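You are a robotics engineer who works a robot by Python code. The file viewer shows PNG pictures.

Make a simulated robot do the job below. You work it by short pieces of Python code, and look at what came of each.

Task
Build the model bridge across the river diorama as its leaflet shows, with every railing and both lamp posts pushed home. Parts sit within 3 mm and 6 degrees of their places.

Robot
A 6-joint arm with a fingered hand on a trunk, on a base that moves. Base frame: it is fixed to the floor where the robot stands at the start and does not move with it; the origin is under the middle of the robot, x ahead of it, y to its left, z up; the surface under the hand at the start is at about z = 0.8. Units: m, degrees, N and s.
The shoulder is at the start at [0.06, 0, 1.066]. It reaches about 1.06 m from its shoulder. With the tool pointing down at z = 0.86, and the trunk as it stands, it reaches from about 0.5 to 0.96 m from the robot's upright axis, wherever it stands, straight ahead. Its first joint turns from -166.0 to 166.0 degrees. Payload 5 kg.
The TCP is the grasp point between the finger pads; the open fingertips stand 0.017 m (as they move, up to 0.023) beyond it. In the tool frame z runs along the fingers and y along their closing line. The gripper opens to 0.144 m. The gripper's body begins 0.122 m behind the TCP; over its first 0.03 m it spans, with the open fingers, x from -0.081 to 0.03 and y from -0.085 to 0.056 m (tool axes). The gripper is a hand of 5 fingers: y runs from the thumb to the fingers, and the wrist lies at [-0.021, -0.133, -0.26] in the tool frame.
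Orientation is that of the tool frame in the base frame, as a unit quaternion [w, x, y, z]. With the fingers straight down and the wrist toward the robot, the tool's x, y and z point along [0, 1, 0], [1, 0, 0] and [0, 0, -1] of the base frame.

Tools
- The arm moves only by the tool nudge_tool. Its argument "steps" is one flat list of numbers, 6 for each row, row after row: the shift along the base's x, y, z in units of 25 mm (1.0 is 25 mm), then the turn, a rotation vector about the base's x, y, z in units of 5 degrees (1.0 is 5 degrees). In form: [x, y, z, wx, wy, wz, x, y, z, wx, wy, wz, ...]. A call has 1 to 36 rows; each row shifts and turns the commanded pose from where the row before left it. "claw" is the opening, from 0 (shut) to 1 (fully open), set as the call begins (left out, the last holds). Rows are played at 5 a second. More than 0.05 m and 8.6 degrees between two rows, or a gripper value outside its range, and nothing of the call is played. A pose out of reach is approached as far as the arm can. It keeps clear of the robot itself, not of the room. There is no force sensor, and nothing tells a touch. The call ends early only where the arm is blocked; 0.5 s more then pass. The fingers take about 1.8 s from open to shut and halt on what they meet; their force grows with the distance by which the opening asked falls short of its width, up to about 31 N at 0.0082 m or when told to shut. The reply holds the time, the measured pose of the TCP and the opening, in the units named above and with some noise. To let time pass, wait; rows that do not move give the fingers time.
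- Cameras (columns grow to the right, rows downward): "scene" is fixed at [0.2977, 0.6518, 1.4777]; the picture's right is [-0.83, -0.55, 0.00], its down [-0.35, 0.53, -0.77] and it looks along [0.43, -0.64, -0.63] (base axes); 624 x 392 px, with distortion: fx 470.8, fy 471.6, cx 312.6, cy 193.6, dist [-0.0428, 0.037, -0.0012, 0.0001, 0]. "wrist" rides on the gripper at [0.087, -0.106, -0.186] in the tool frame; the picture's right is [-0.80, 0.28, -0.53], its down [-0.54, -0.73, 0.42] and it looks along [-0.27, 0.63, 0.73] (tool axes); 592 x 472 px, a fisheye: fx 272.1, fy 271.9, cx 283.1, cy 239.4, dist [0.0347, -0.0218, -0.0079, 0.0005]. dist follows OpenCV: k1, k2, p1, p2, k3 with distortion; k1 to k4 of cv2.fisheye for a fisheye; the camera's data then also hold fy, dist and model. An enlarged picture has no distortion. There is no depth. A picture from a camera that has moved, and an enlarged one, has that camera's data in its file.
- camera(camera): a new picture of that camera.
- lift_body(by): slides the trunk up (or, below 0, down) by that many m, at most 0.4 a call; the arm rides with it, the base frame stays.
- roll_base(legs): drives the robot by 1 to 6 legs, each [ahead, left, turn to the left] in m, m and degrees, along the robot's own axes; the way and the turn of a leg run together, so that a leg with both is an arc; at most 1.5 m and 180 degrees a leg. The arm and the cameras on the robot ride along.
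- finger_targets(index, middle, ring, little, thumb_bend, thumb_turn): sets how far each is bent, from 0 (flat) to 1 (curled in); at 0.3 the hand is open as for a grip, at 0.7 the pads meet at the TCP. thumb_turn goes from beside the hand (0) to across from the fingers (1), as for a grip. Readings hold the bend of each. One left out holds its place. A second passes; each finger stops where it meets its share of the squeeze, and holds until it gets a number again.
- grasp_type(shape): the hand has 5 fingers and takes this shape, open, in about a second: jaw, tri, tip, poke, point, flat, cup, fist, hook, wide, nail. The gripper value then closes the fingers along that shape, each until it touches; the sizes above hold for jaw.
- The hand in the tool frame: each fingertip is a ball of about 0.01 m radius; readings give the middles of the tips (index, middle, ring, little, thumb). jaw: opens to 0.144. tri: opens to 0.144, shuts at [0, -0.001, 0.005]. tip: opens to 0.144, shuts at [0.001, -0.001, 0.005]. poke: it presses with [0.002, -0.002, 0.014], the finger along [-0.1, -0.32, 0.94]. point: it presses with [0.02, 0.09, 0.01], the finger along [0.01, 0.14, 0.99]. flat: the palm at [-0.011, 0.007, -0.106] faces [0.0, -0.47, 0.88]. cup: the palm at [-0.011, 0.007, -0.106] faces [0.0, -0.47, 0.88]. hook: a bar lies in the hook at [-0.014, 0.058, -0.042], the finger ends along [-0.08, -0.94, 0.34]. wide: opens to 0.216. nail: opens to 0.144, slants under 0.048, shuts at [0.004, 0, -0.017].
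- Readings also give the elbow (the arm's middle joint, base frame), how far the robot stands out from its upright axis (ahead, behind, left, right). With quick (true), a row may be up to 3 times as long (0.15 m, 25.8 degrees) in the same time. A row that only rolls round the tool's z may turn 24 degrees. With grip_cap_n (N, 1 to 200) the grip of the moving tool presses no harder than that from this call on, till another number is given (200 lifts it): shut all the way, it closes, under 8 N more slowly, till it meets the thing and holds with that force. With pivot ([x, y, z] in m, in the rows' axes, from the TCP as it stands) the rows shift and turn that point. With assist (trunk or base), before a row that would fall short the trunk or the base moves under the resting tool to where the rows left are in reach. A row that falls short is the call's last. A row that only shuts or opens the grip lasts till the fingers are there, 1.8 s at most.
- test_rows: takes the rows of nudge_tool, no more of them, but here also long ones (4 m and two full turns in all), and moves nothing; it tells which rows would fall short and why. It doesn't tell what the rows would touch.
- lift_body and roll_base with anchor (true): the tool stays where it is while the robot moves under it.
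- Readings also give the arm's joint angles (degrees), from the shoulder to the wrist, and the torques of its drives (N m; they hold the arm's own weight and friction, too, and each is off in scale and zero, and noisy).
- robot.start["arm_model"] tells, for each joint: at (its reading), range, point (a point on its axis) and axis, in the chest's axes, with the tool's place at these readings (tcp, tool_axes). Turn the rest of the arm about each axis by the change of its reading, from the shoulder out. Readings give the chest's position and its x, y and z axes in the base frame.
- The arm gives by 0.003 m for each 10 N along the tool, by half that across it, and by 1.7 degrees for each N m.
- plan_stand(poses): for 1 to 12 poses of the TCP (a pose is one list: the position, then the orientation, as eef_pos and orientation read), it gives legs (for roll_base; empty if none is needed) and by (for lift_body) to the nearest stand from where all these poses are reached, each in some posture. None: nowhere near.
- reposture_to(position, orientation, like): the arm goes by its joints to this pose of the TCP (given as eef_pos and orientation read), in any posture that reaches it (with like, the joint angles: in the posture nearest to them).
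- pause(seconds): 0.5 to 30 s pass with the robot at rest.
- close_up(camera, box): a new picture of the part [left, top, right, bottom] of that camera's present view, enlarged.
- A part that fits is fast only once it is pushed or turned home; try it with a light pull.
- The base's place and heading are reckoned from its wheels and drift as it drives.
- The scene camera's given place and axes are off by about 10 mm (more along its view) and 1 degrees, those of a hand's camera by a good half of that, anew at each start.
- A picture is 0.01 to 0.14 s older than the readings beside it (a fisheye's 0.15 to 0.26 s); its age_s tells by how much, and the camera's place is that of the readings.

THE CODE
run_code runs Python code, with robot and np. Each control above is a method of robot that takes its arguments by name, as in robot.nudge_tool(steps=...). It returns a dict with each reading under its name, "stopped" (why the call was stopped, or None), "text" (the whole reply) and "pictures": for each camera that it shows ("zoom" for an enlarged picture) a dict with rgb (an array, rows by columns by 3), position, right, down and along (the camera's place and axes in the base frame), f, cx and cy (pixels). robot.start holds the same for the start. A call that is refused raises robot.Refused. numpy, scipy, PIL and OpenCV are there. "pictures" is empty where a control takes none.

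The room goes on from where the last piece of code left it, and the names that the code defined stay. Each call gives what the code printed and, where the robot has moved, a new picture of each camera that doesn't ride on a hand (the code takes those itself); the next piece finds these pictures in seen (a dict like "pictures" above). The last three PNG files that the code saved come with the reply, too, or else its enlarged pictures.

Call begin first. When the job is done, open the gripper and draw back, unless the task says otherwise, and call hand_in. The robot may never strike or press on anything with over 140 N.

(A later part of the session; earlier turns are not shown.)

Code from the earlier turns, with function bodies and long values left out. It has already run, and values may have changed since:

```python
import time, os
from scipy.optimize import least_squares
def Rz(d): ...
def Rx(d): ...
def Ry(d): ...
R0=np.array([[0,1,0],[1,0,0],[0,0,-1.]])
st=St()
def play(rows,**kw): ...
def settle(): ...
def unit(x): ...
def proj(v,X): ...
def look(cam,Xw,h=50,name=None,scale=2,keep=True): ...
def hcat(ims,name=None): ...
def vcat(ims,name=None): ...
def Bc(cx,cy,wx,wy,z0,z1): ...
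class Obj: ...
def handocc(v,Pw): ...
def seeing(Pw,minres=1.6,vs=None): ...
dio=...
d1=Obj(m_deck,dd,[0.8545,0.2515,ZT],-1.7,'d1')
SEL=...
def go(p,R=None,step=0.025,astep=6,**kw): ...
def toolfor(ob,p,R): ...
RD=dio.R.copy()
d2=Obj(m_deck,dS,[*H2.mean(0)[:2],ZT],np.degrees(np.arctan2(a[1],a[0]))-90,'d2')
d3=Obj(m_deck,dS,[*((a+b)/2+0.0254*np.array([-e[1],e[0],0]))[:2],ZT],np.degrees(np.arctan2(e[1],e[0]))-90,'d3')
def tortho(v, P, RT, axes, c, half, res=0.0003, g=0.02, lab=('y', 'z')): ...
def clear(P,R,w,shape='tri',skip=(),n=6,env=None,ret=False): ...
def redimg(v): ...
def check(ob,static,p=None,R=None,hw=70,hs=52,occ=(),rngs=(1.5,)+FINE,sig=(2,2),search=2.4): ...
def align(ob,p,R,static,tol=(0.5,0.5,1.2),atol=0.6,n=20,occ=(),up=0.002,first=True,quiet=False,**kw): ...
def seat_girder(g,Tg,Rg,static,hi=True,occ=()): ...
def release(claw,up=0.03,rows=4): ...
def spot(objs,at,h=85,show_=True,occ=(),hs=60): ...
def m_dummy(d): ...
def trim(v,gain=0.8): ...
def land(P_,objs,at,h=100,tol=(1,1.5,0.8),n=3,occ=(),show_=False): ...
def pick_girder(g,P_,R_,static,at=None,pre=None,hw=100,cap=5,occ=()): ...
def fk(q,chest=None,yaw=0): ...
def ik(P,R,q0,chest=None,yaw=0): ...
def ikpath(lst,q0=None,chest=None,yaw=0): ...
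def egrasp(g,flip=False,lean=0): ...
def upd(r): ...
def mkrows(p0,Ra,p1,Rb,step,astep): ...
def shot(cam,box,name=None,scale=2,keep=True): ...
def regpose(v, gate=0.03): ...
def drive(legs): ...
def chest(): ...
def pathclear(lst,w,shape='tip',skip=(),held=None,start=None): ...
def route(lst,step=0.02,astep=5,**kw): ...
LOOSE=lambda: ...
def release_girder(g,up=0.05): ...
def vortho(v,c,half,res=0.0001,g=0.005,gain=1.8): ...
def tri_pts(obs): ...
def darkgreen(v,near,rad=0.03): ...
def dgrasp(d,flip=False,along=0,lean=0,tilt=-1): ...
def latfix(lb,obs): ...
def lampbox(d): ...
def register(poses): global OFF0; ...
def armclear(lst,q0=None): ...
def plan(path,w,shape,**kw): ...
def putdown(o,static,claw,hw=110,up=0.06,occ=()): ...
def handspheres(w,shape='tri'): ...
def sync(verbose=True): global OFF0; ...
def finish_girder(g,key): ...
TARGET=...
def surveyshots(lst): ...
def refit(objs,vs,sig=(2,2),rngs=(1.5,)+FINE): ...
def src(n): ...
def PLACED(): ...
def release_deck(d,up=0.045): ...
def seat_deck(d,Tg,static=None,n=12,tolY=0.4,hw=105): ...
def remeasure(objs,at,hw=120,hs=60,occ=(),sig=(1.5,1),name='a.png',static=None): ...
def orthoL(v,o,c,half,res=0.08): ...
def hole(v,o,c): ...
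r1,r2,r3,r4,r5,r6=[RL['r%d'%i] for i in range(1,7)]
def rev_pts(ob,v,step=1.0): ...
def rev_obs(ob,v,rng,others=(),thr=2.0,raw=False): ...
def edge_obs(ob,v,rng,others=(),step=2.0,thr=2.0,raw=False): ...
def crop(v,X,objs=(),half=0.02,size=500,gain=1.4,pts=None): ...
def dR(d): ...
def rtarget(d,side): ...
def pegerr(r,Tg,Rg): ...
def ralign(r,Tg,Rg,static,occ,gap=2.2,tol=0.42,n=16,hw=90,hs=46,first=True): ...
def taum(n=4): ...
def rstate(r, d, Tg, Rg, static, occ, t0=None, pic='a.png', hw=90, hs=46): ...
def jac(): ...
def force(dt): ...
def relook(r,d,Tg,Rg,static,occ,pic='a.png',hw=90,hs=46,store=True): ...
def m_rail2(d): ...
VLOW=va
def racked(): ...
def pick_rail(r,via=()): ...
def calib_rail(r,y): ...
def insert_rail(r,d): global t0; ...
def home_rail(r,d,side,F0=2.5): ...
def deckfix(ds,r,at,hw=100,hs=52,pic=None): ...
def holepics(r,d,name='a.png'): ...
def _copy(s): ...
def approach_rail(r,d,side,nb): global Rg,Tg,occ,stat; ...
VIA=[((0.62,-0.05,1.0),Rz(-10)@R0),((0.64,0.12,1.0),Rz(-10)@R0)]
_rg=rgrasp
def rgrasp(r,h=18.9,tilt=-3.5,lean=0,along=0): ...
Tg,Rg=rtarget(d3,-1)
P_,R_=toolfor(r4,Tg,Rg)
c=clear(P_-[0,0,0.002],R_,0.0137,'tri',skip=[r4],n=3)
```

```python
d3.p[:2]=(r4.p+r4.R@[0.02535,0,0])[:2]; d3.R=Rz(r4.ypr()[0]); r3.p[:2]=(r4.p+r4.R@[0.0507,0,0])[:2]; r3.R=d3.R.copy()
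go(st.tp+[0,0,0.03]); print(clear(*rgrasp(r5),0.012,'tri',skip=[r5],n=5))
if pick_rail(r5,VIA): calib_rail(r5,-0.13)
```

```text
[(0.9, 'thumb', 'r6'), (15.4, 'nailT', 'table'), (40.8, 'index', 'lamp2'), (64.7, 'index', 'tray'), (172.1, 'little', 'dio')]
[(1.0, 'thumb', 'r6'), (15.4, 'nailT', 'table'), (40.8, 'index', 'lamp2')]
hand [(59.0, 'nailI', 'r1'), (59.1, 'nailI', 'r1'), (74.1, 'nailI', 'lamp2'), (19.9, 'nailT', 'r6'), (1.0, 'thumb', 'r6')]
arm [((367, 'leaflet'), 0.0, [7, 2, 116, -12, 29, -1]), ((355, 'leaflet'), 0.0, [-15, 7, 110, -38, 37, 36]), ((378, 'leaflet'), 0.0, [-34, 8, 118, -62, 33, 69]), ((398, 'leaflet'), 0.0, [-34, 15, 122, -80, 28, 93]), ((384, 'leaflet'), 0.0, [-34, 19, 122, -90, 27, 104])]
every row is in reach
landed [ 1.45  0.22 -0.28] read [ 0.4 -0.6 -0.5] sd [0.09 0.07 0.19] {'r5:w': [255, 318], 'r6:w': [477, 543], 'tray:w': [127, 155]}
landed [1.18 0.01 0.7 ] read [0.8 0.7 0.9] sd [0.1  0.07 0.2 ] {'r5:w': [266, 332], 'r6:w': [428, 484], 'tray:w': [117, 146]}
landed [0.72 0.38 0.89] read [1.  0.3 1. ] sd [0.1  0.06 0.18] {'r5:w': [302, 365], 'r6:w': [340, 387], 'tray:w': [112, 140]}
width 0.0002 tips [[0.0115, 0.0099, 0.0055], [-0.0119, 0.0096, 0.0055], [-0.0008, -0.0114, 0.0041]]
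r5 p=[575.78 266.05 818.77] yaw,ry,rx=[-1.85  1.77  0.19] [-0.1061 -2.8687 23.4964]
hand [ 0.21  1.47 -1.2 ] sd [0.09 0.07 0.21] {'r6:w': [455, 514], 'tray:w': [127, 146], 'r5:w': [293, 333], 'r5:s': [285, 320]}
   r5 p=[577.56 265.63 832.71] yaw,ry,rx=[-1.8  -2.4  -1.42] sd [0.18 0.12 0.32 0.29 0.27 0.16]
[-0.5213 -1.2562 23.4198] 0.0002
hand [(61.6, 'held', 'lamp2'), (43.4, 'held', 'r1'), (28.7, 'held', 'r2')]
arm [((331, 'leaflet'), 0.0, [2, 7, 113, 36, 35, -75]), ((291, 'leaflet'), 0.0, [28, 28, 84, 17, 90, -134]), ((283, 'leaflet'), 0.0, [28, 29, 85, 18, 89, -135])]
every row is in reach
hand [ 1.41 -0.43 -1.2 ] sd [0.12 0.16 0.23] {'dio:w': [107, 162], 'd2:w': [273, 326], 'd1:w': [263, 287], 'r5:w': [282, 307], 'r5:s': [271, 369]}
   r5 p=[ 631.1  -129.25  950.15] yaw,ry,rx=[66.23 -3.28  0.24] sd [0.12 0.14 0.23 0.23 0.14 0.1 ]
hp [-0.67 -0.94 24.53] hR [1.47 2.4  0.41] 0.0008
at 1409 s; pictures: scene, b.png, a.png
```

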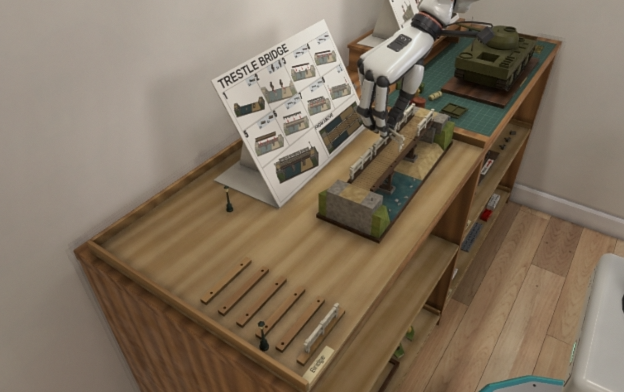

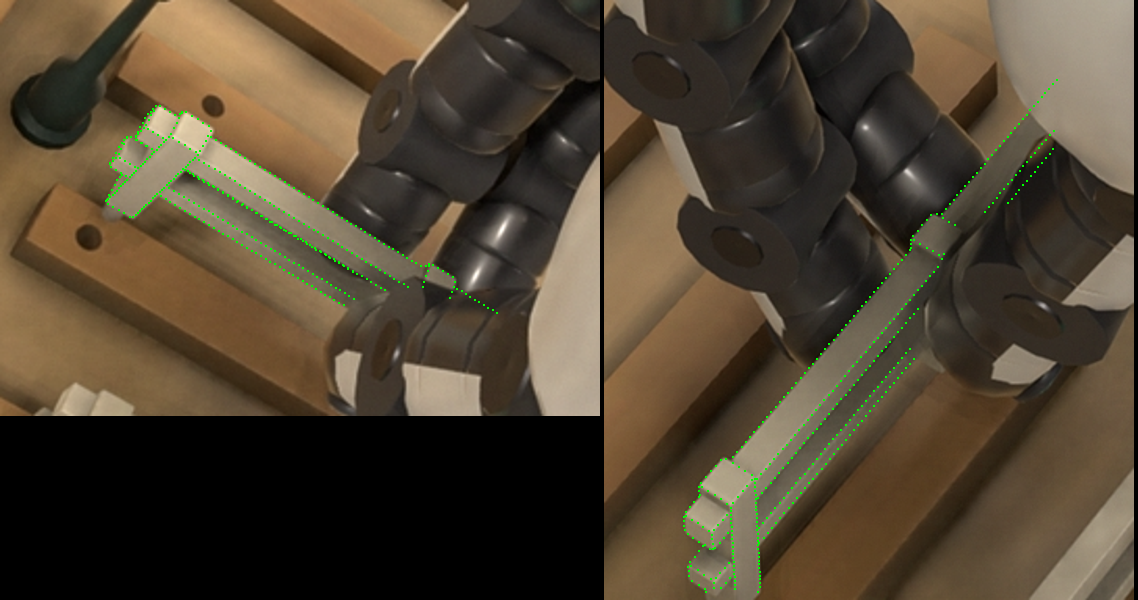

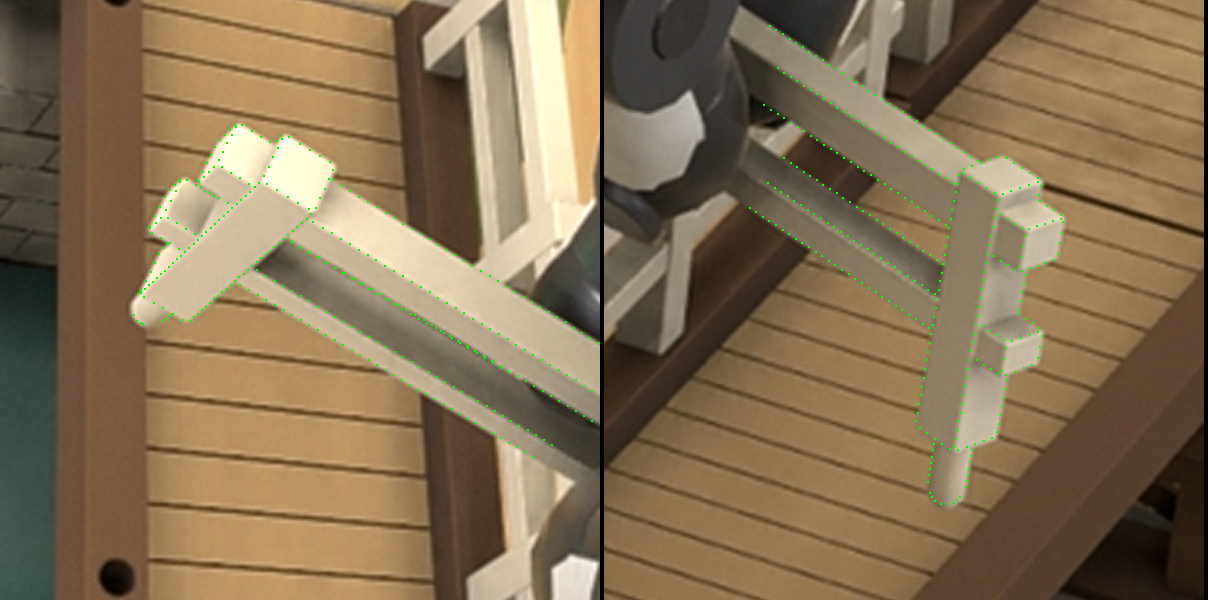

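```python
Tg,Rg=rtarget(d1,-1); P_,R_=toolfor(r5,Tg,Rg); c=clear(P_-[0,0,0.002],R_,0.0137,'tri',skip=[r5],n=3); print(c)
if c[0][0]>2.5: ok=approach_rail(r5,d1,-1,[d2]) and insert_rail(r5,d1)
```

```text
[(4.3, 'middle', 'r2'), (10.8, 'nailI', 'd1'), (16.2, 'nailI', 'g5')]
[(4.7, 'middle', 'r2'), (12.8, 'index', 'd1'), (18.3, 'nailI', 'g5')]
hand [(28.0, 'held', 'r2'), (18.3, 'held', 'r4'), (8.3, 'held', 'r4')]
arm [((307, 'leaflet'), 0.0, [28, 6, 114, 28, 32, -62]), ((368, 'leaflet'), 0.0, [28, 8, 115, 32, 30, -66]), ((355, 'leaflet'), 0.0, [28, 10, 117, 38, 27, -71])]
every row is in reach
d1 dio [-0.67  1.08 69.94] moved [-0.06 -0.04 -0.06] [ 0.    0.01 -0.05]
d2 dio [ -0.44 113.81  69.97] moved [-0.16  0.16 -0.03] [ 0.01 -0.01 -0.06]
{'dio:w': [262, 301], 'd1:w': [161, 219], 'd1:s': [328, 425], 'd2:w': [319, 346], 'd2:s': [265, 310]}
high [[0.8, 0.6, 36.0], [-0.5, 0.6, 35.9]]
0 pegs [[-0.28, -0.07, 2.62], [-0.95, -0.07, 2.68]] ang [-0.03  0.05 -0.37] hp [-0.7 -1.  24.6] [[147, 206], [174, 189], [290, 333], [346, 378]]
1 pegs [[0.93, 0.59, 3.29], [0.29, 0.59, 3.35]] ang [-0.03 -0.   -0.35] hp [-0.6 -1.  24.5] [[154, 206], [174, 191], [288, 320], [360, 421]]
2 pegs [[0.05, 0.05, 2.29], [1.96, 0.07, 3.36]] ang [-0.58 -1.27  1.06] hp [-0.8 -1.  24.6] [[154, 210], [178, 191], [318, 338], [385, 447]]
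3 pegs [[0.29, 1.18, 1.84], [1.05, 1.19, 1.94]] ang [-0.06  0.1   0.42] hp [-0.8 -0.8 24.7] [[153, 200], [178, 191], [304, 317], [346, 376]]
4 pegs [[0.12, 0.82, 2.83], [-0.06, 0.82, 2.92]] ang [-0.05  0.1  -0.1 ] hp [-0.8 -0.9 24.6] [[154, 202], [177, 190], [311, 323], [351, 385]]
5 pegs [[-0.62, 0.23, 2.13], [-0.78, 0.23, 2.19]] ang [-0.04  0.19 -0.08] hp [-0.7 -1.  24.6] [[158, 202], [171, 188], [313, 328], [348, 382]]
6 pegs [[-0.07, 0.24, 2.09], [-0.83, 0.25, 2.24]] ang [-0.08  0.34 -0.42] hp [-0.6 -0.9 24.6] [[151, 201], [171, 188], [311, 329], [342, 379]]
7 pegs [[0.24, 0.01, 2.53], [-0.54, 0.01, 2.67]] ang [-0.08  0.29 -0.44] hp [-0.7 -0.8 24.7] [[153, 203], [174, 188], [305, 320], [344, 371]]
8 pegs [[-0.39, -0.83, 2.93], [-0.34, -0.83, 3.08]] ang [-0.08  0.35  0.03] hp [-0.6 -0.9 24.6] [[149, 205], [168, 185], [307, 323], [348, 390]]
9 pegs [[-0.11, -0.28, 1.99], [0.03, -0.28, 2.02]] ang [-0.02  0.38  0.08] hp [-0.7 -0.9 24.6] [[150, 203], [168, 186], [318, 338], [335, 370]]
[-0.6  0.2  0.5]
rail [-0.19 -0.3   3.  ] ang [-0.13  0.34  0.04] hp [-0.62 -1.05 24.39] | deck [ 0.12  0.19 -0.04] [-0.04  0.42  0.04] | tau [ 0.   -0.2  -0.01  0.04 -0.04  0.07  0.03] [[302, 321], [332, 363], [170, 188], [245, 271]]
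at 1431 s; pictures: scene, a.png, b.png
```

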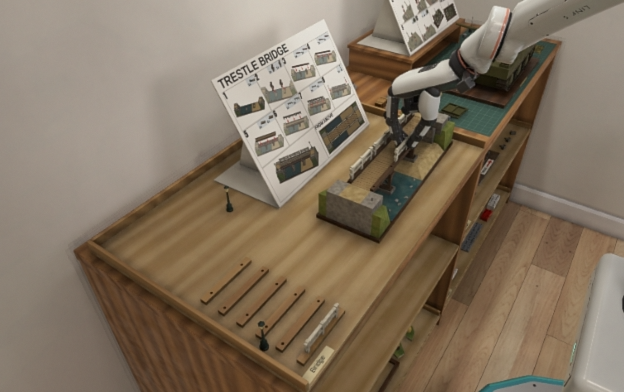

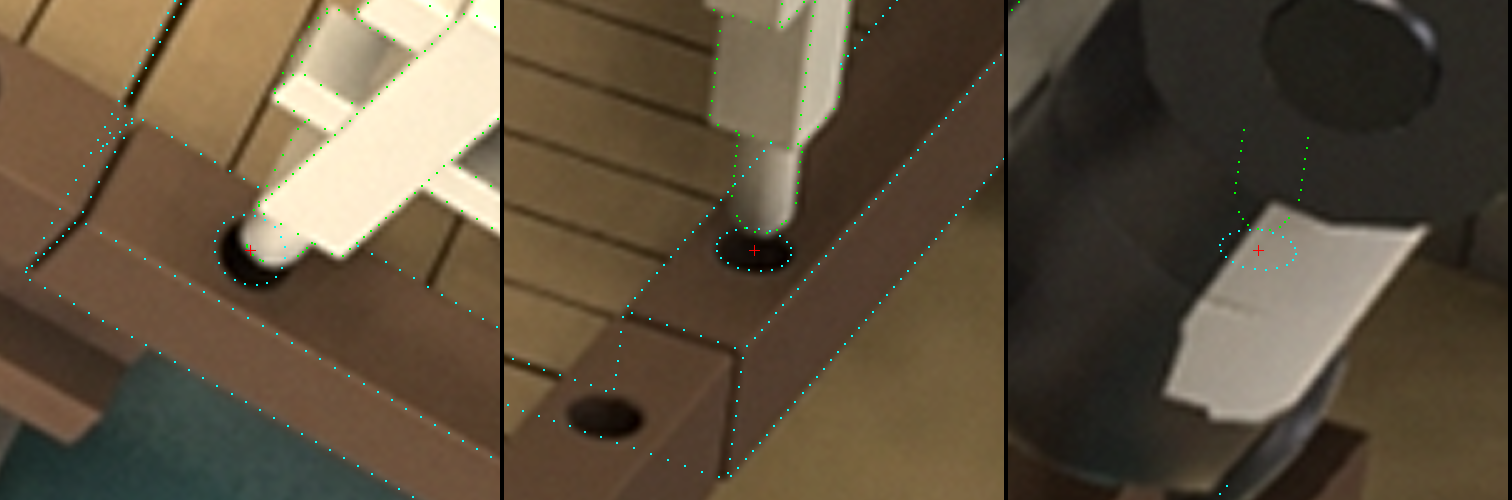

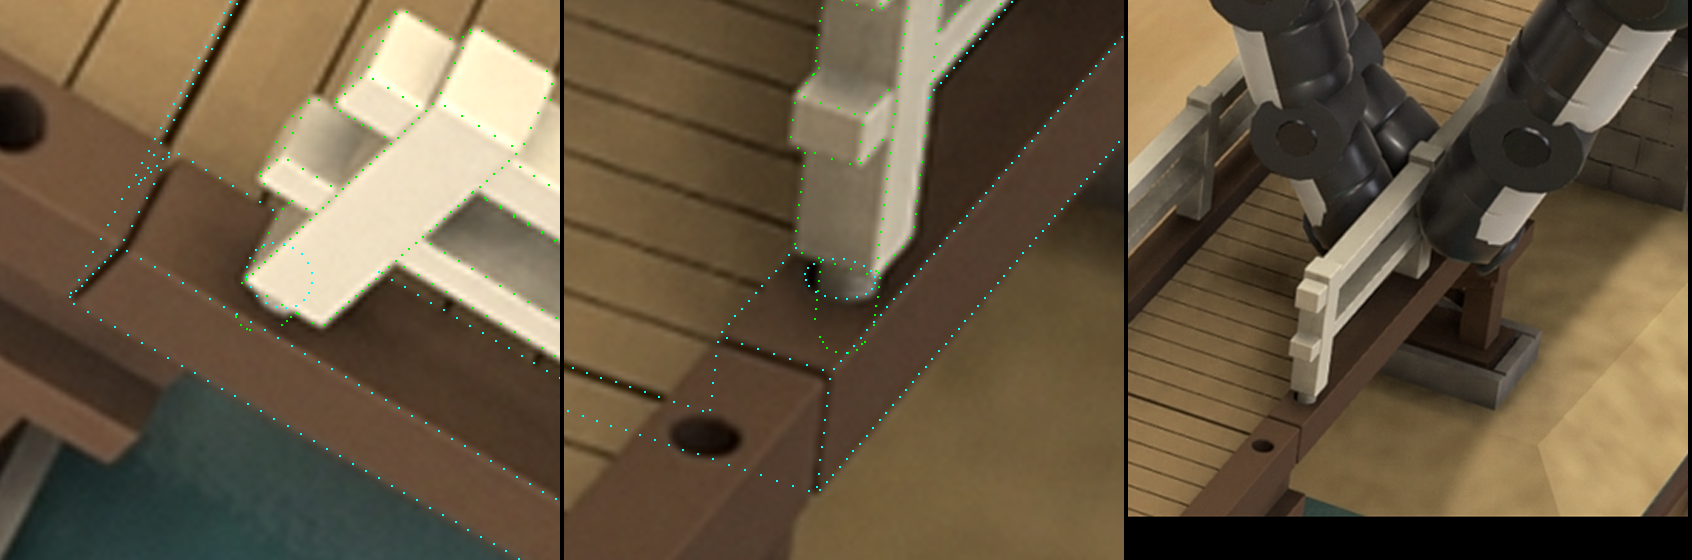

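```python
if home_rail(r5,d1,-1):
    d1.p[:2]=(r5.p+r5.R@[0.02535,0,0])[:2]; d1.R=Rz(r5.ypr()[0]); r2.p[:2]=(r5.p+r5.R@[0.0507,0,0])[:2]; r2.R=d1.R.copy()
    go(st.tp+[0,0,0.03])
    if pick_rail(r6,VIA): calib_rail(r6,-0.13)
```

```text
[-0.2  0.2 -2.8]
rail [ 0.91 -0.13  0.12] ang [ 0.1   0.34 -0.03] hp [-0.59 -0.91 24.17] | deck [0.47 0.57 0.33] [-0.18  0.15 -0.23] | tau [-0.11  1.66  0.04  1.22 -0.32  0.13 -0.02] [[302, 317], [332, 368], [162, 174], [204, 235]]
rail on deck [-0.16 -0.64  0.15] ang [0.25 0.14 0.16] | deck in dio [-0.36  1.71 70.04] [-0.3   0.38 -0.4 ] [[351, 384], [490, 534], [167, 177], [201, 216]]
[[16.5, 13.1, 17.9], [17.3, -12.0, 17.7], [-17.1, 0.6, 17.2]]
[(15.4, 'nailT', 'table'), (48.1, 'index', 'lamp2'), (64.8, 'index', 'tray')]
hand [(59.0, 'nailI', 'r1'), (59.1, 'nailI', 'r1'), (85.6, 'nailI', 'lamp2'), (52.7, 'index', 'lamp2'), (48.1, 'index', 'lamp2')]
arm [((367, 'leaflet'), 0.0, [7, 2, 116, -12, 29, -1]), ((355, 'leaflet'), 0.0, [-15, 7, 110, -38, 37, 35]), ((390, 'leaflet'), 0.0, [-37, 3, 124, -64, 35, 73]), ((431, 'leaflet'), 0.0, [-37, 11, 127, -83, 30, 97]), ((417, 'leaflet'), 0.0, [-37, 15, 128, -92, 29, 108])]
every row is in reach
landed [-0.46 -0.65  0.98] read [-0.5 -0.9  0.3] sd [0.24 0.1  0.4 ] {'r6:w': [247, 284], 'tray:w': [90, 114]}
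landed [-0.05  0.52 -1.12] read [-1.1  0.4 -0.7] sd [0.26 0.08 0.4 ] {'r6:w': [222, 272], 'tray:w': [82, 107]}
landed [ 0.13  0.81 -0.63] read [-1.6  0.3  0.1] sd [0.24 0.08 0.33] {'r6:w': [281, 339], 'tray:w': [78, 102]}
width 0.0011 tips [[0.0125, 0.0101, 0.0051], [-0.0115, 0.0107, 0.0046], [0.0, -0.0111, 0.0042]]
r6 p=[534.3  266.24 817.31] yaw,ry,rx=[-1.59  1.09 -0.64] [-1.5282 -1.5578 23.9004]
hand [ 0.1   0.65 -0.61] sd [0.37 0.08 0.41] {'tray:w': [112, 144], 'r6:w': [233, 275], 'r6:s': [314, 407]}
   r6 p=[535.64 266.5  831.15] yaw,ry,rx=[-0.95 -0.43 -1.28] sd [0.5  0.23 0.73 0.26 0.24 0.12]
[-1.8619 -0.5176 24.7226] 0.0011
hand [(80.2, 'held', 'dio'), (42.3, 'held', 'r1'), (27.5, 'held', 'r2')]
arm [((331, 'leaflet'), 0.0, [3, 7, 113, 36, 35, -75]), ((291, 'leaflet'), 0.0, [28, 29, 84, 17, 90, -134]), ((283, 'leaflet'), 0.0, [28, 29, 85, 18, 89, -135])]
every row is in reach
hand [-0.56  0.87  0.12] sd [0.13 0.17 0.23] {'dio:w': [111, 163], 'd2:w': [265, 325], 'd1:w': [177, 217], 'r6:w': [254, 289], 'r6:s': [225, 244]}
   r6 p=[ 631.32 -130.92  951.49] yaw,ry,rx=[65.98  0.17  0.11] sd [0.14 0.15 0.24 0.24 0.18 0.16]
hp [-1.54 -1.25 24.04] hR [1.59 5.38 0.48] 0.0019
at 1469 s; pictures: scene, c.png, b.png, a.png
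```

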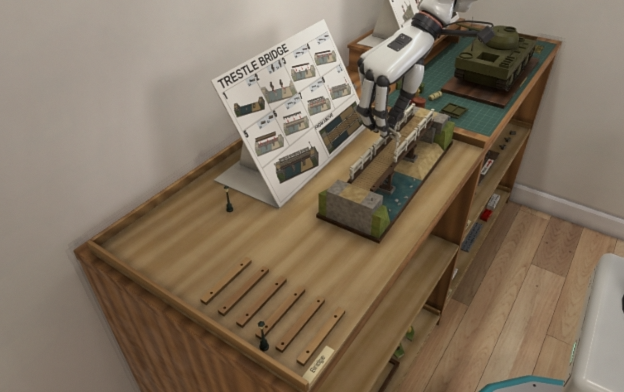

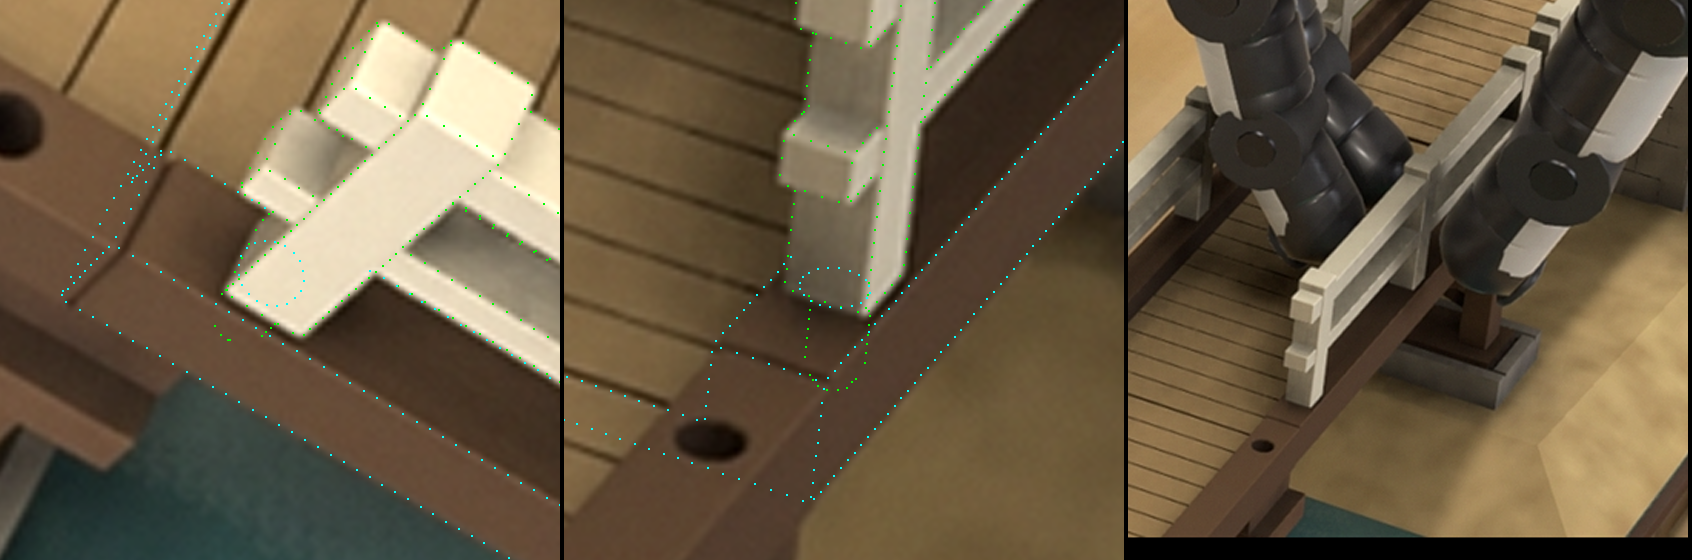

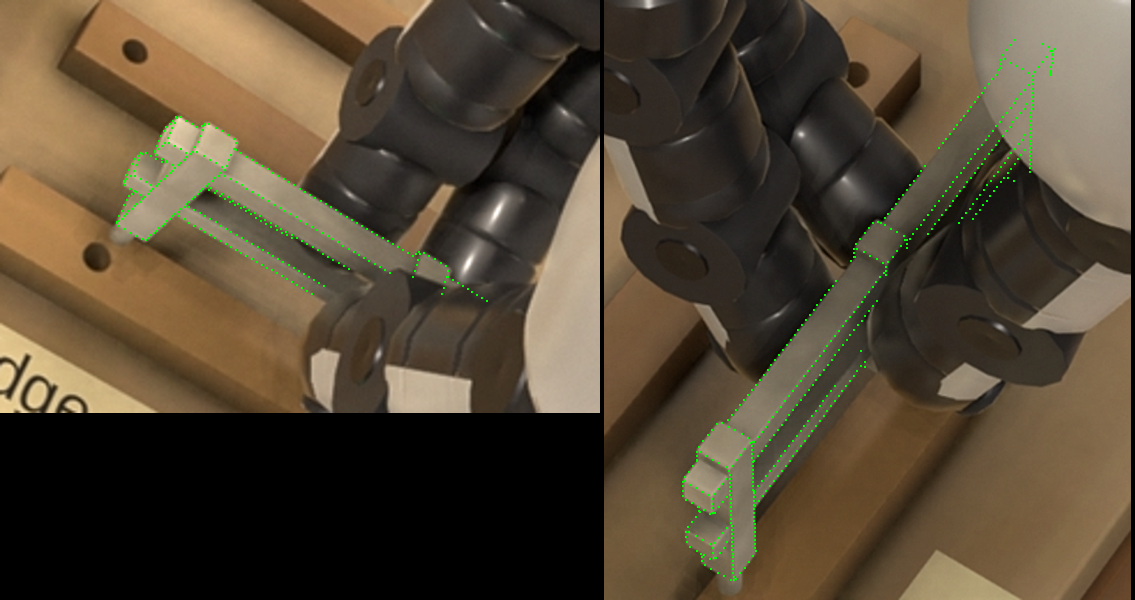

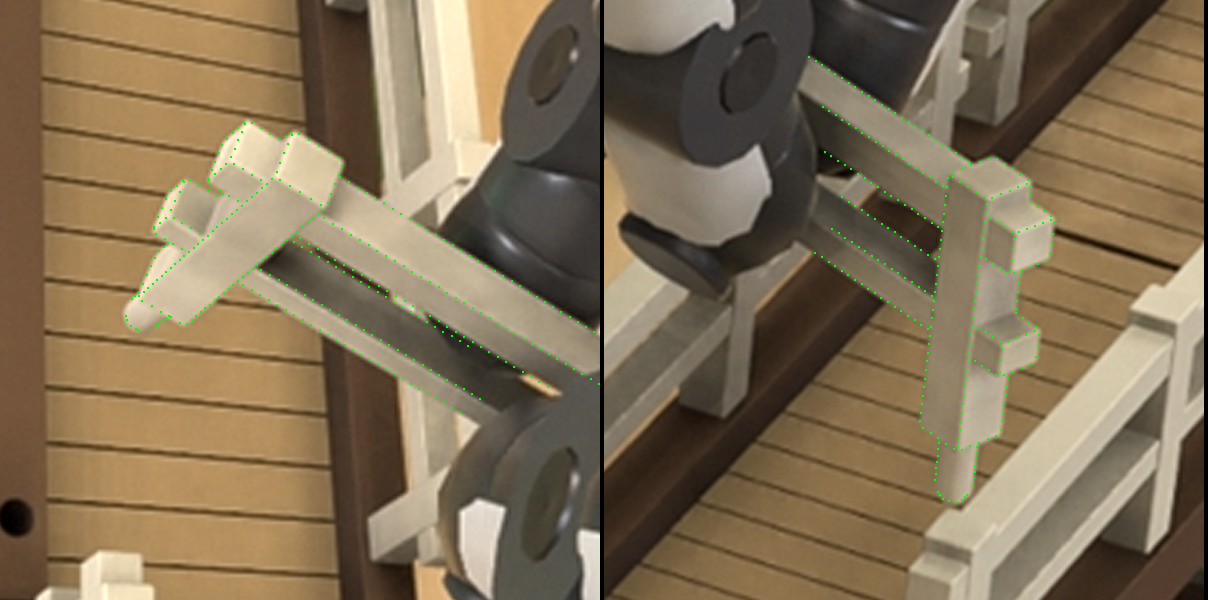

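```python
Tg,Rg=rtarget(d2,-1); P_,R_=toolfor(r6,Tg,Rg); c=clear(P_-[0,0,0.002],R_,0.0137,'tri',skip=[r6],n=3); print(c)
if c[0][0]>2.5: ok=approach_rail(r6,d2,-1,[]) and insert_rail(r6,d2)
```

```text
[(6.7, 'middle', 'r1'), (10.8, 'index', 'd2'), (17.0, 'nailI', 'g4')]
[(7.1, 'middle', 'r1'), (12.8, 'index', 'd2'), (19.0, 'nailI', 'g4')]
hand [(28.0, 'held', 'r2'), (17.4, 'held', 'r5'), (6.8, 'held', 'r5')]
arm [((308, 'leaflet'), 0.0, [14, -1, 124, 24, 20, -42]), ((375, 'leaflet'), 0.0, [14, 0, 126, 30, 17, -48]), ((362, 'leaflet'), 0.0, [14, 3, 127, 42, 14, -58])]
every row is in reach
d2 dio [ -0.3  114.04  69.97] moved [ 0.14  0.23 -0.03] [0.01 0.01 0.03]
{'dio:w': [241, 338], 'd2:w': [170, 200], 'd2:s': [279, 364]}
high [[0.4, -1.1, 35.5], [-0.7, -1.0, 37.6]]
0 pegs [[1.46, 0.28, 2.67], [1.29, 0.28, 2.39]] ang [ 0.2  -0.49 -0.12] hp [-1.8 -1.3 24.1] [[204, 303], [131, 171], [249, 273], [329, 380]]
1 pegs [[0.05, -0.44, 1.7], [-0.15, -0.44, 1.84]] ang [-0.1   0.05 -0.13] hp [-1.8 -1.4 24.1] [[193, 297], [114, 163], [257, 289], [332, 405]]
2 pegs [[-0.95, 1.09, 3.15], [0.54, 1.12, 1.64]] ang [1.04 0.59 1.05] hp [-1.6 -1.7 24. ] [[183, 303], [127, 168], [257, 281], [330, 371]]
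3 pegs [[0.87, 0.55, 1.25], [0.41, 0.56, 2.38]] ang [-0.78 -0.58 -0.32] hp [-1.8 -1.5 24. ] [[213, 304], [125, 170], [246, 284], [315, 368]]
4 pegs [[-0.25, -0.38, 2.26], [-0.21, -0.38, 2.53]] ang [-0.19 -0.12  0.03] hp [-1.8 -1.5 24.1] [[187, 310], [119, 173], [251, 270], [335, 400]]
5 pegs [[0.06, 0.19, 2.29], [-0.99, 0.19, 2.4]] ang [-0.08 -0.19 -0.73] hp [-1.8 -1.4 24.2] [[187, 308], [120, 171], [249, 265], [321, 389]]
6 pegs [[-0.14, -0.01, 2.85], [-0.3, -0.01, 2.21]] ang [ 0.45 -0.49 -0.12] hp [-1.6 -1.5 24.1] [[203, 300], [124, 172], [255, 290], [322, 375]]
[-0.8  0.1  0.8]
rail [-0.45 -0.18  4.04] ang [-0.01 -0.6  -0.4 ] hp [-1.74 -1.66 23.77] | deck [-0.64  0.58 -0.05] [ 0.6   0.45 -0.11] | tau [-0.   -0.32 -0.01  0.07  0.02  0.07  0.01] [[241, 259], [305, 350], [134, 154], [199, 226]]
at 1488 s; pictures: scene, a.png, b.png
```

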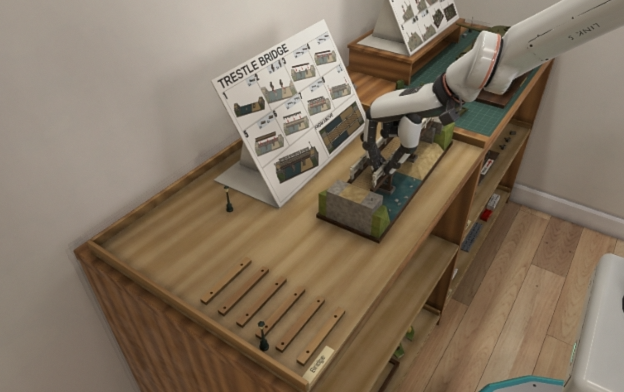

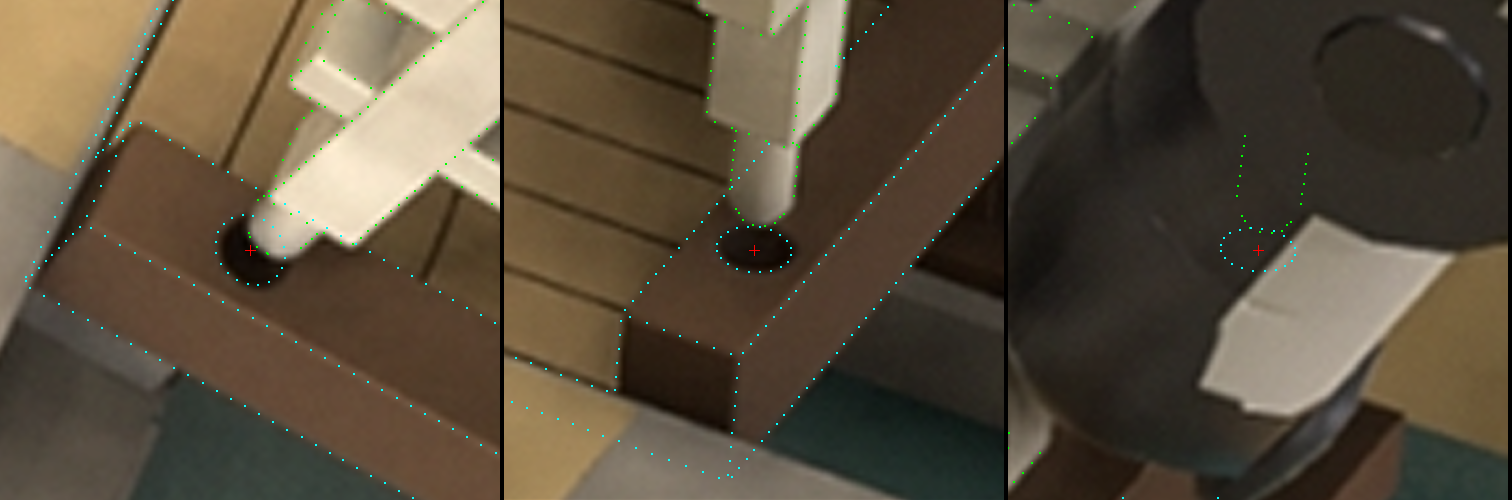

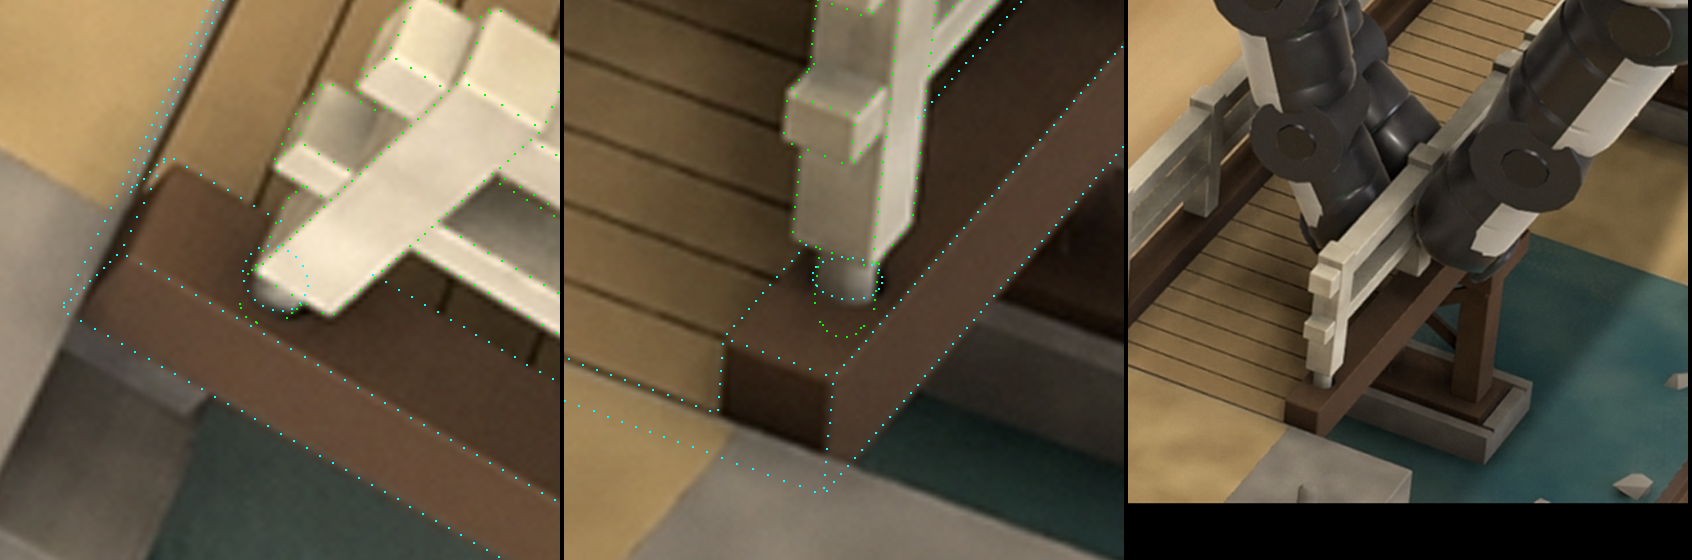

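```python
Tg=Tg+[0,-0.0005,0]
if home_rail(r6,d2,-1):
    d2.p[:2]=(r6.p+r6.R@[0.02535,0,0])[:2]; d2.R=Rz(r6.ypr()[0]); r1.p[:2]=(r6.p+r6.R@[0.0507,0,0])[:2]; r1.R=d2.R.copy()
    go(st.tp+[0,0,0.02]); upd(robot.grasp_type(shape='tip')); play([[0]*6]*6,claw=0.14); sync()
    lst=[((0.64,-0.10,0.985),Rz(-25)@R0,[(0,150,85,85),(0,20,85,95)]),
     ((0.64,-0.02,0.985),Rz(55)@R0,[(0,150,85,85),(0,20,85,95)]),
     ((0.66,-0.22,0.985),Rz(65)@R0,[(0,0,85,95),(0,-130,85,95)]),
     ((0.68,-0.36,0.985),Rz(40)@R0,[(0,-150,85,85),(0,-40,85,95)]),
     ((0.70,-0.45,0.985),Rz(0)@Ry(-10)@R0,[(0,-150,85,85),(0,-30,85,95)]),
     ((0.68,-0.40,0.985),Rz(-45)@R0,[(0,-150,85,85),(0,-30,85,95)])]
    print(pathclear([(a,b) for a,b,c in lst],0.02,'tip'),armclear([(a,b) for a,b,c in lst]))
```

```text
[-0.7 -0.4 -2.2]
rail [0.03 0.05 0.43] ang [ 0.09 -0.08  0.06] hp [-1.69 -1.86 23.22] | deck [0.02 0.51 0.28] [ 0.33 -0.47  0.14] | tau [ 0.43  1.36  0.09  1.2  -0.19  0.07 -0.1 ] [[248, 263], [304, 339], [108, 143], [168, 186]]
[ 0.3 -0.2 -4.7]
rail [0.45 0.15 0.57] ang [0.09 0.5  0.1 ] hp [-1.58 -2.47 22.17] | deck [0.15 0.43 0.17] [0.15 0.1  0.08] | tau [ 0.22  2.61  0.06  1.89 -0.33  0.12 -0.14] [[259, 279], [327, 377], [114, 145], [174, 202]]
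rail on deck [ 0.1  -0.84  0.06] ang [0.08 0.24 0.22] | deck in dio [ -0.42 114.58  70.3 ] [-0.07  0.32  0.24] [[326, 359], [449, 484], [114, 143], [150, 171]]
[[17.7, 13.9, 17.1], [17.8, -11.3, 16.2], [-17.9, 2.2, 14.0]]
sync: cmd - my target [-0.5  0.2  0.9]
[(43.4, 'nailI', 'r1'), (43.3, 'nailI', 'r1'), (43.2, 'nailI', 'r1'), (44.7, 'nailT', 'r3'), (56.5, 'nailT', 'r3'), (55.1, 'nailT', 'r3')] [((340, 'leaflet'), 0.0, [8, 7, 112, -30, 31, 26]), ((291, 'leaflet'), 0.0, [15, 20, 96, 23, 69, -110]), ((260, 'leaflet'), 0.0, [32, 41, 64, 6, 100, -135]), ((265, 'leaflet'), 0.0, [41, 50, 47, 9, 94, -116]), ((294, 'leaflet'), 0.0, [45, 41, 66, 32, 54, -85]), ((295, 'leaflet'), 0.0, [32, 30, 81, -24, 39, 12])]
at 1502 s; pictures: scene, c.png
```

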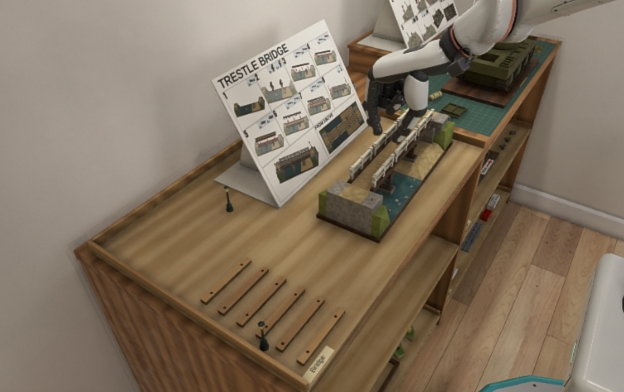

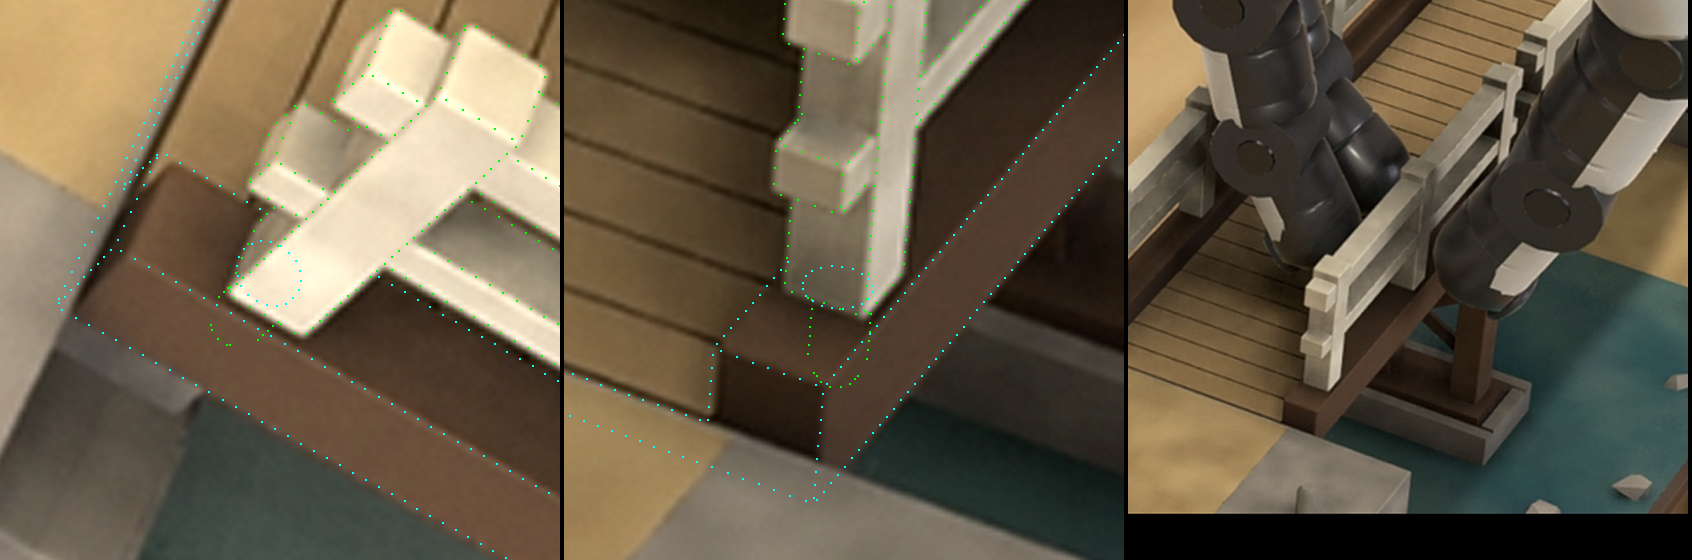

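```python
SEL.pop('m_deck'); 
for d in (d1,d2,d3): d._k=None
SV=surveyshots(lst); SS=[look('scene',dio.w([0,y,90]),52,keep=False) for y in (170,60,-50,-160)]
for r,(sx,y) in zip((r1,r2,r3,r4,r5,r6),((1,113.5),(1,0),(1,-113.5),(-1,-113.5),(-1,0),(-1,113.5))): TARGET[r.name]=(dio.w([sx*25.35,y,85.9]),RD)
refit([r1,r2,r3,r4,r5,r6,d2,d1,d3],SV+SS)
def revfit(ob,vs,dof='xy',free=(),rngs=(1.2,0.8,0.6,0.5),others=(),verbose=True):
    # free: list of lists of (vertex, 0=r/1=z) that move together
    for rng in rngs:
        prof=np.array(ob.revs[0][2],float); obs=[e for e in (rev_obs(ob,v,rng,others) for v in vs) if e]
        for e in obs:
            P=e['P']; q=np.c_[np.hypot(P[:,0],P[:,1]),P[:,2]]; A=prof[:-1]; D=np.diff(prof,axis=0); t=np.clip(((q[:,None]-A)*D).sum(2)/((D*D).sum(1)+1e-9),0,1)
            i=np.linalg.norm(A+t[...,None]*D-q[:,None],axis=2).argmin(1); e['i']=i; e['u']=t[np.arange(len(i)),i]; e['th']=np.arctan2(P[:,1],P[:,0])
        p0=ob.p.copy()
        def setx(x):
            q=dict(zip(dof,x)); ob.p=p0+np.array([q.get(k,0) for k in 'xyz'])/1000; pr=prof.copy()
            for grp,val in zip(free,x[len(dof):]):
                for i,k in grp: pr[i,k]+=val
            return pr
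        def res(x,raw=False):
            pr=setx(x); out=[]
            for e in obs:
                q=pr[e['i']]*(1-e['u'][:,None])+pr[e['i']+1]*e['u'][:,None]; P=np.c_[q[:,0]*np.cos(e['th']),q[:,0]*np.sin(e['th']),q[:,1]]
                out.append(((proj(e['v'],ob.w(P))-e['t'])*e['n']).sum(1)/e['sc']*(1 if raw else e['w']))
            return out if raw else np.concatenate(out+[x*0.1])
        s=least_squares(res,np.zeros(len(dof)+len(free)),loss='cauchy',f_scale=max(0.12,rng/4),max_nfev=20); pr=setx(s.x); ob.revs=[(0,0,[tuple(a) for a in pr],ob.revs[0][3])]
    rr=res(s.x,True)
    if verbose: print(ob.name,np.round(ob.p*1000,2),'dio',np.round((ob.p-dio.p)@RD*1000,2),np.round(pr,2).tolist(),[(int((abs(r)<0.25).sum()),e['N']) for r,e in zip(rr,obs)])
def mkpin(name,c):
    o=Obj(lambda d:[Bc(0,0,3.0,3.0,0,7.5)],{},dio.w(c),0,name); o.noedge=True; o.rstep=0.4; o.revs=[(0,0,[(2.0,0),(2.0,6.6),(1.3,7.8)],[0,2])]; return o
pinL=mkpin('pinL',[-40.3,190.3,79.7]); pinR=mkpin('pinR',[40.3,-190.4,79.7]); RS=[r1,r2,r3,r4,r5,r6]
revfit(pinL,SV+SS+[VLOW],'xyz',[[(0,0),(1,0)],[(1,1)],[(2,0)],[(2,1)]],others=RS); pinR.revs=pinL.revs; revfit(pinR,SV+SS,'xyz',others=RS)
rows=[]
for o in (pinL,pinR):
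    c=o.w([0,0,4]); rows.append(hcat([crop(v,c,[o],0.009,260) for v in SV+SS+[VLOW] if seeing(c,0.9,[v]) and not handocc(v,c[None]).any()][:7],'b.png'))
vcat(rows,'a.png'); os.remove('b.png')
```

```text
r1 off [ 0.21  0.37 -0.14] deg [0.05 0.24 0.38] sd [0.03 0.03 0.05] [[3656, 4395]] 10
r2 off [ 0.27  0.48 -0.35] deg [ 0.07  0.36 -0.33] sd [0.02 0.03 0.05] [[3993, 5330]] 11
r3 off [ 0.3   0.25 -0.31] deg [ 0.04  0.35 -0.37] sd [0.03 0.03 0.05] [[3769, 4864]] 10
r4 off [ 0.32  0.87 -0.18] deg [-0.09  0.49 -0.37] sd [0.02 0.02 0.04] [[3995, 5064]] 11
r5 off [-0.1   0.72 -0.32] deg [-0.07  0.67 -0.19] sd [0.02 0.03 0.04] [[3990, 5058]] 12
r6 off [-0.   -0.06 -0.24] deg [0.06 0.61 0.55] sd [0.02 0.03 0.05] [[3464, 4006]] 9
d2 off [ 0.07 -0.05 -0.68] deg [-0.21  0.53  0.28] sd [0.03 0.05 0.07] [[1936, 2335]] 9
d1 off [ 0.37  0.46 -0.95] deg [-0.13  0.26 -0.18] sd [0.02 0.03 0.05] [[2564, 3404]] 13
d3 off [ 0.31  0.54 -0.8 ] deg [-0.28  0.45 -0.48] sd [0.02 0.03 0.06] [[2439, 3169]] 11
pinL [585.99  -0.86 888.19] dio [-40.41 190.17  80.19] [[1.86, 0.0], [1.86, 6.76], [1.5, 8.05]] [(25, 39), (46, 74), (39, 74), (64, 78), (63, 70)]
pinR [ 668.8  -381.    886.87] dio [  40.3  -190.42   78.87] [[1.86, 0.0], [1.86, 6.76], [1.5, 8.05]] [(43, 78), (56, 78), (41, 78), (32, 78), (33, 78), (53, 79), (24, 79), (1, 2), (1, 2)]
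at 1520 s; pictures: scene, a.png
```

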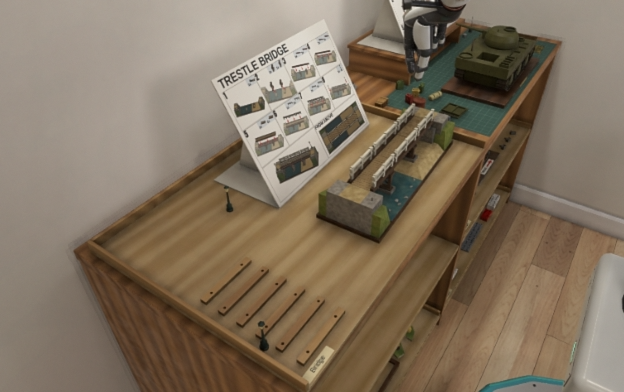

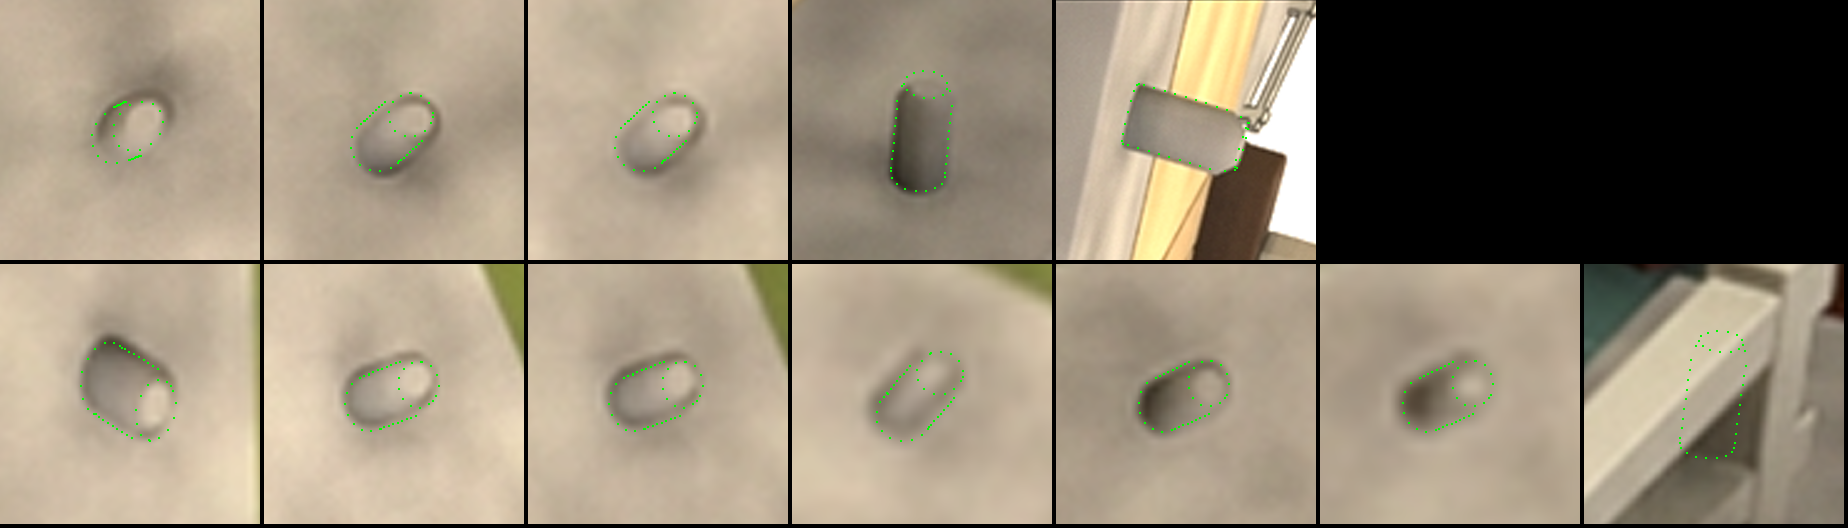

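```python
for o,c in ((pinL,[-40.35,190.3,79.7]),(pinR,[40.35,-190.3,79.7])): o.p=dio.w(c); o.revs=[(0,0,[(1.92,0),(1.92,6.8),(1.3,8.0)],[0,2])]
def leafpic(v,y,z,half,res):
    X=np.array([0.7786+0.579*(z-0.808),y,z]); dn=-unit(np.array([0.579,0,1.])); RT=np.stack([[0,-1,0],dn,np.cross([0,-1,0],dn)],1); w=dict(v); w['rgb']=(v['rgb']/1.4).astype(np.uint8)
    return tortho(w,X,RT,[(1,0,0),(0,1,0)],[0,0,0],half,res,1.0)
def leafX(y,z): return np.array([0.7786+0.579*(z-0.808),y,z])
path=[((0.72,-0.42,1.0),Rz(-10)@R0),((0.78,-0.42,0.965),Rz(-15)@Ry(-20)@R0)]
if plan(path,0.02,'tip'):
    route(path); settle()
    va=look('wrist',leafX(-0.27,0.85),120,keep=False); vb=look('wrist',leafX(-0.315,0.935),70,keep=False)
    leafpic(va,-0.27,0.85,(0.105,0.05),0.00013).save('a.png'); leafpic(vb,-0.315,0.935,(0.055,0.05),0.00011).save('b.png')
```

```text
hand [(62.1, 'nailT', 'r3'), (65.9, 'nailI', 'leaflet')]
arm [((284, 'leaflet'), 0.0, [38, 42, 60, 8, 55, -54]), ((244, 'leaflet'), 0.0, [37, 40, 77, 60, 23, -83])]
every row is in reach
at 1524 s; pictures: scene, a.png, b.png
```

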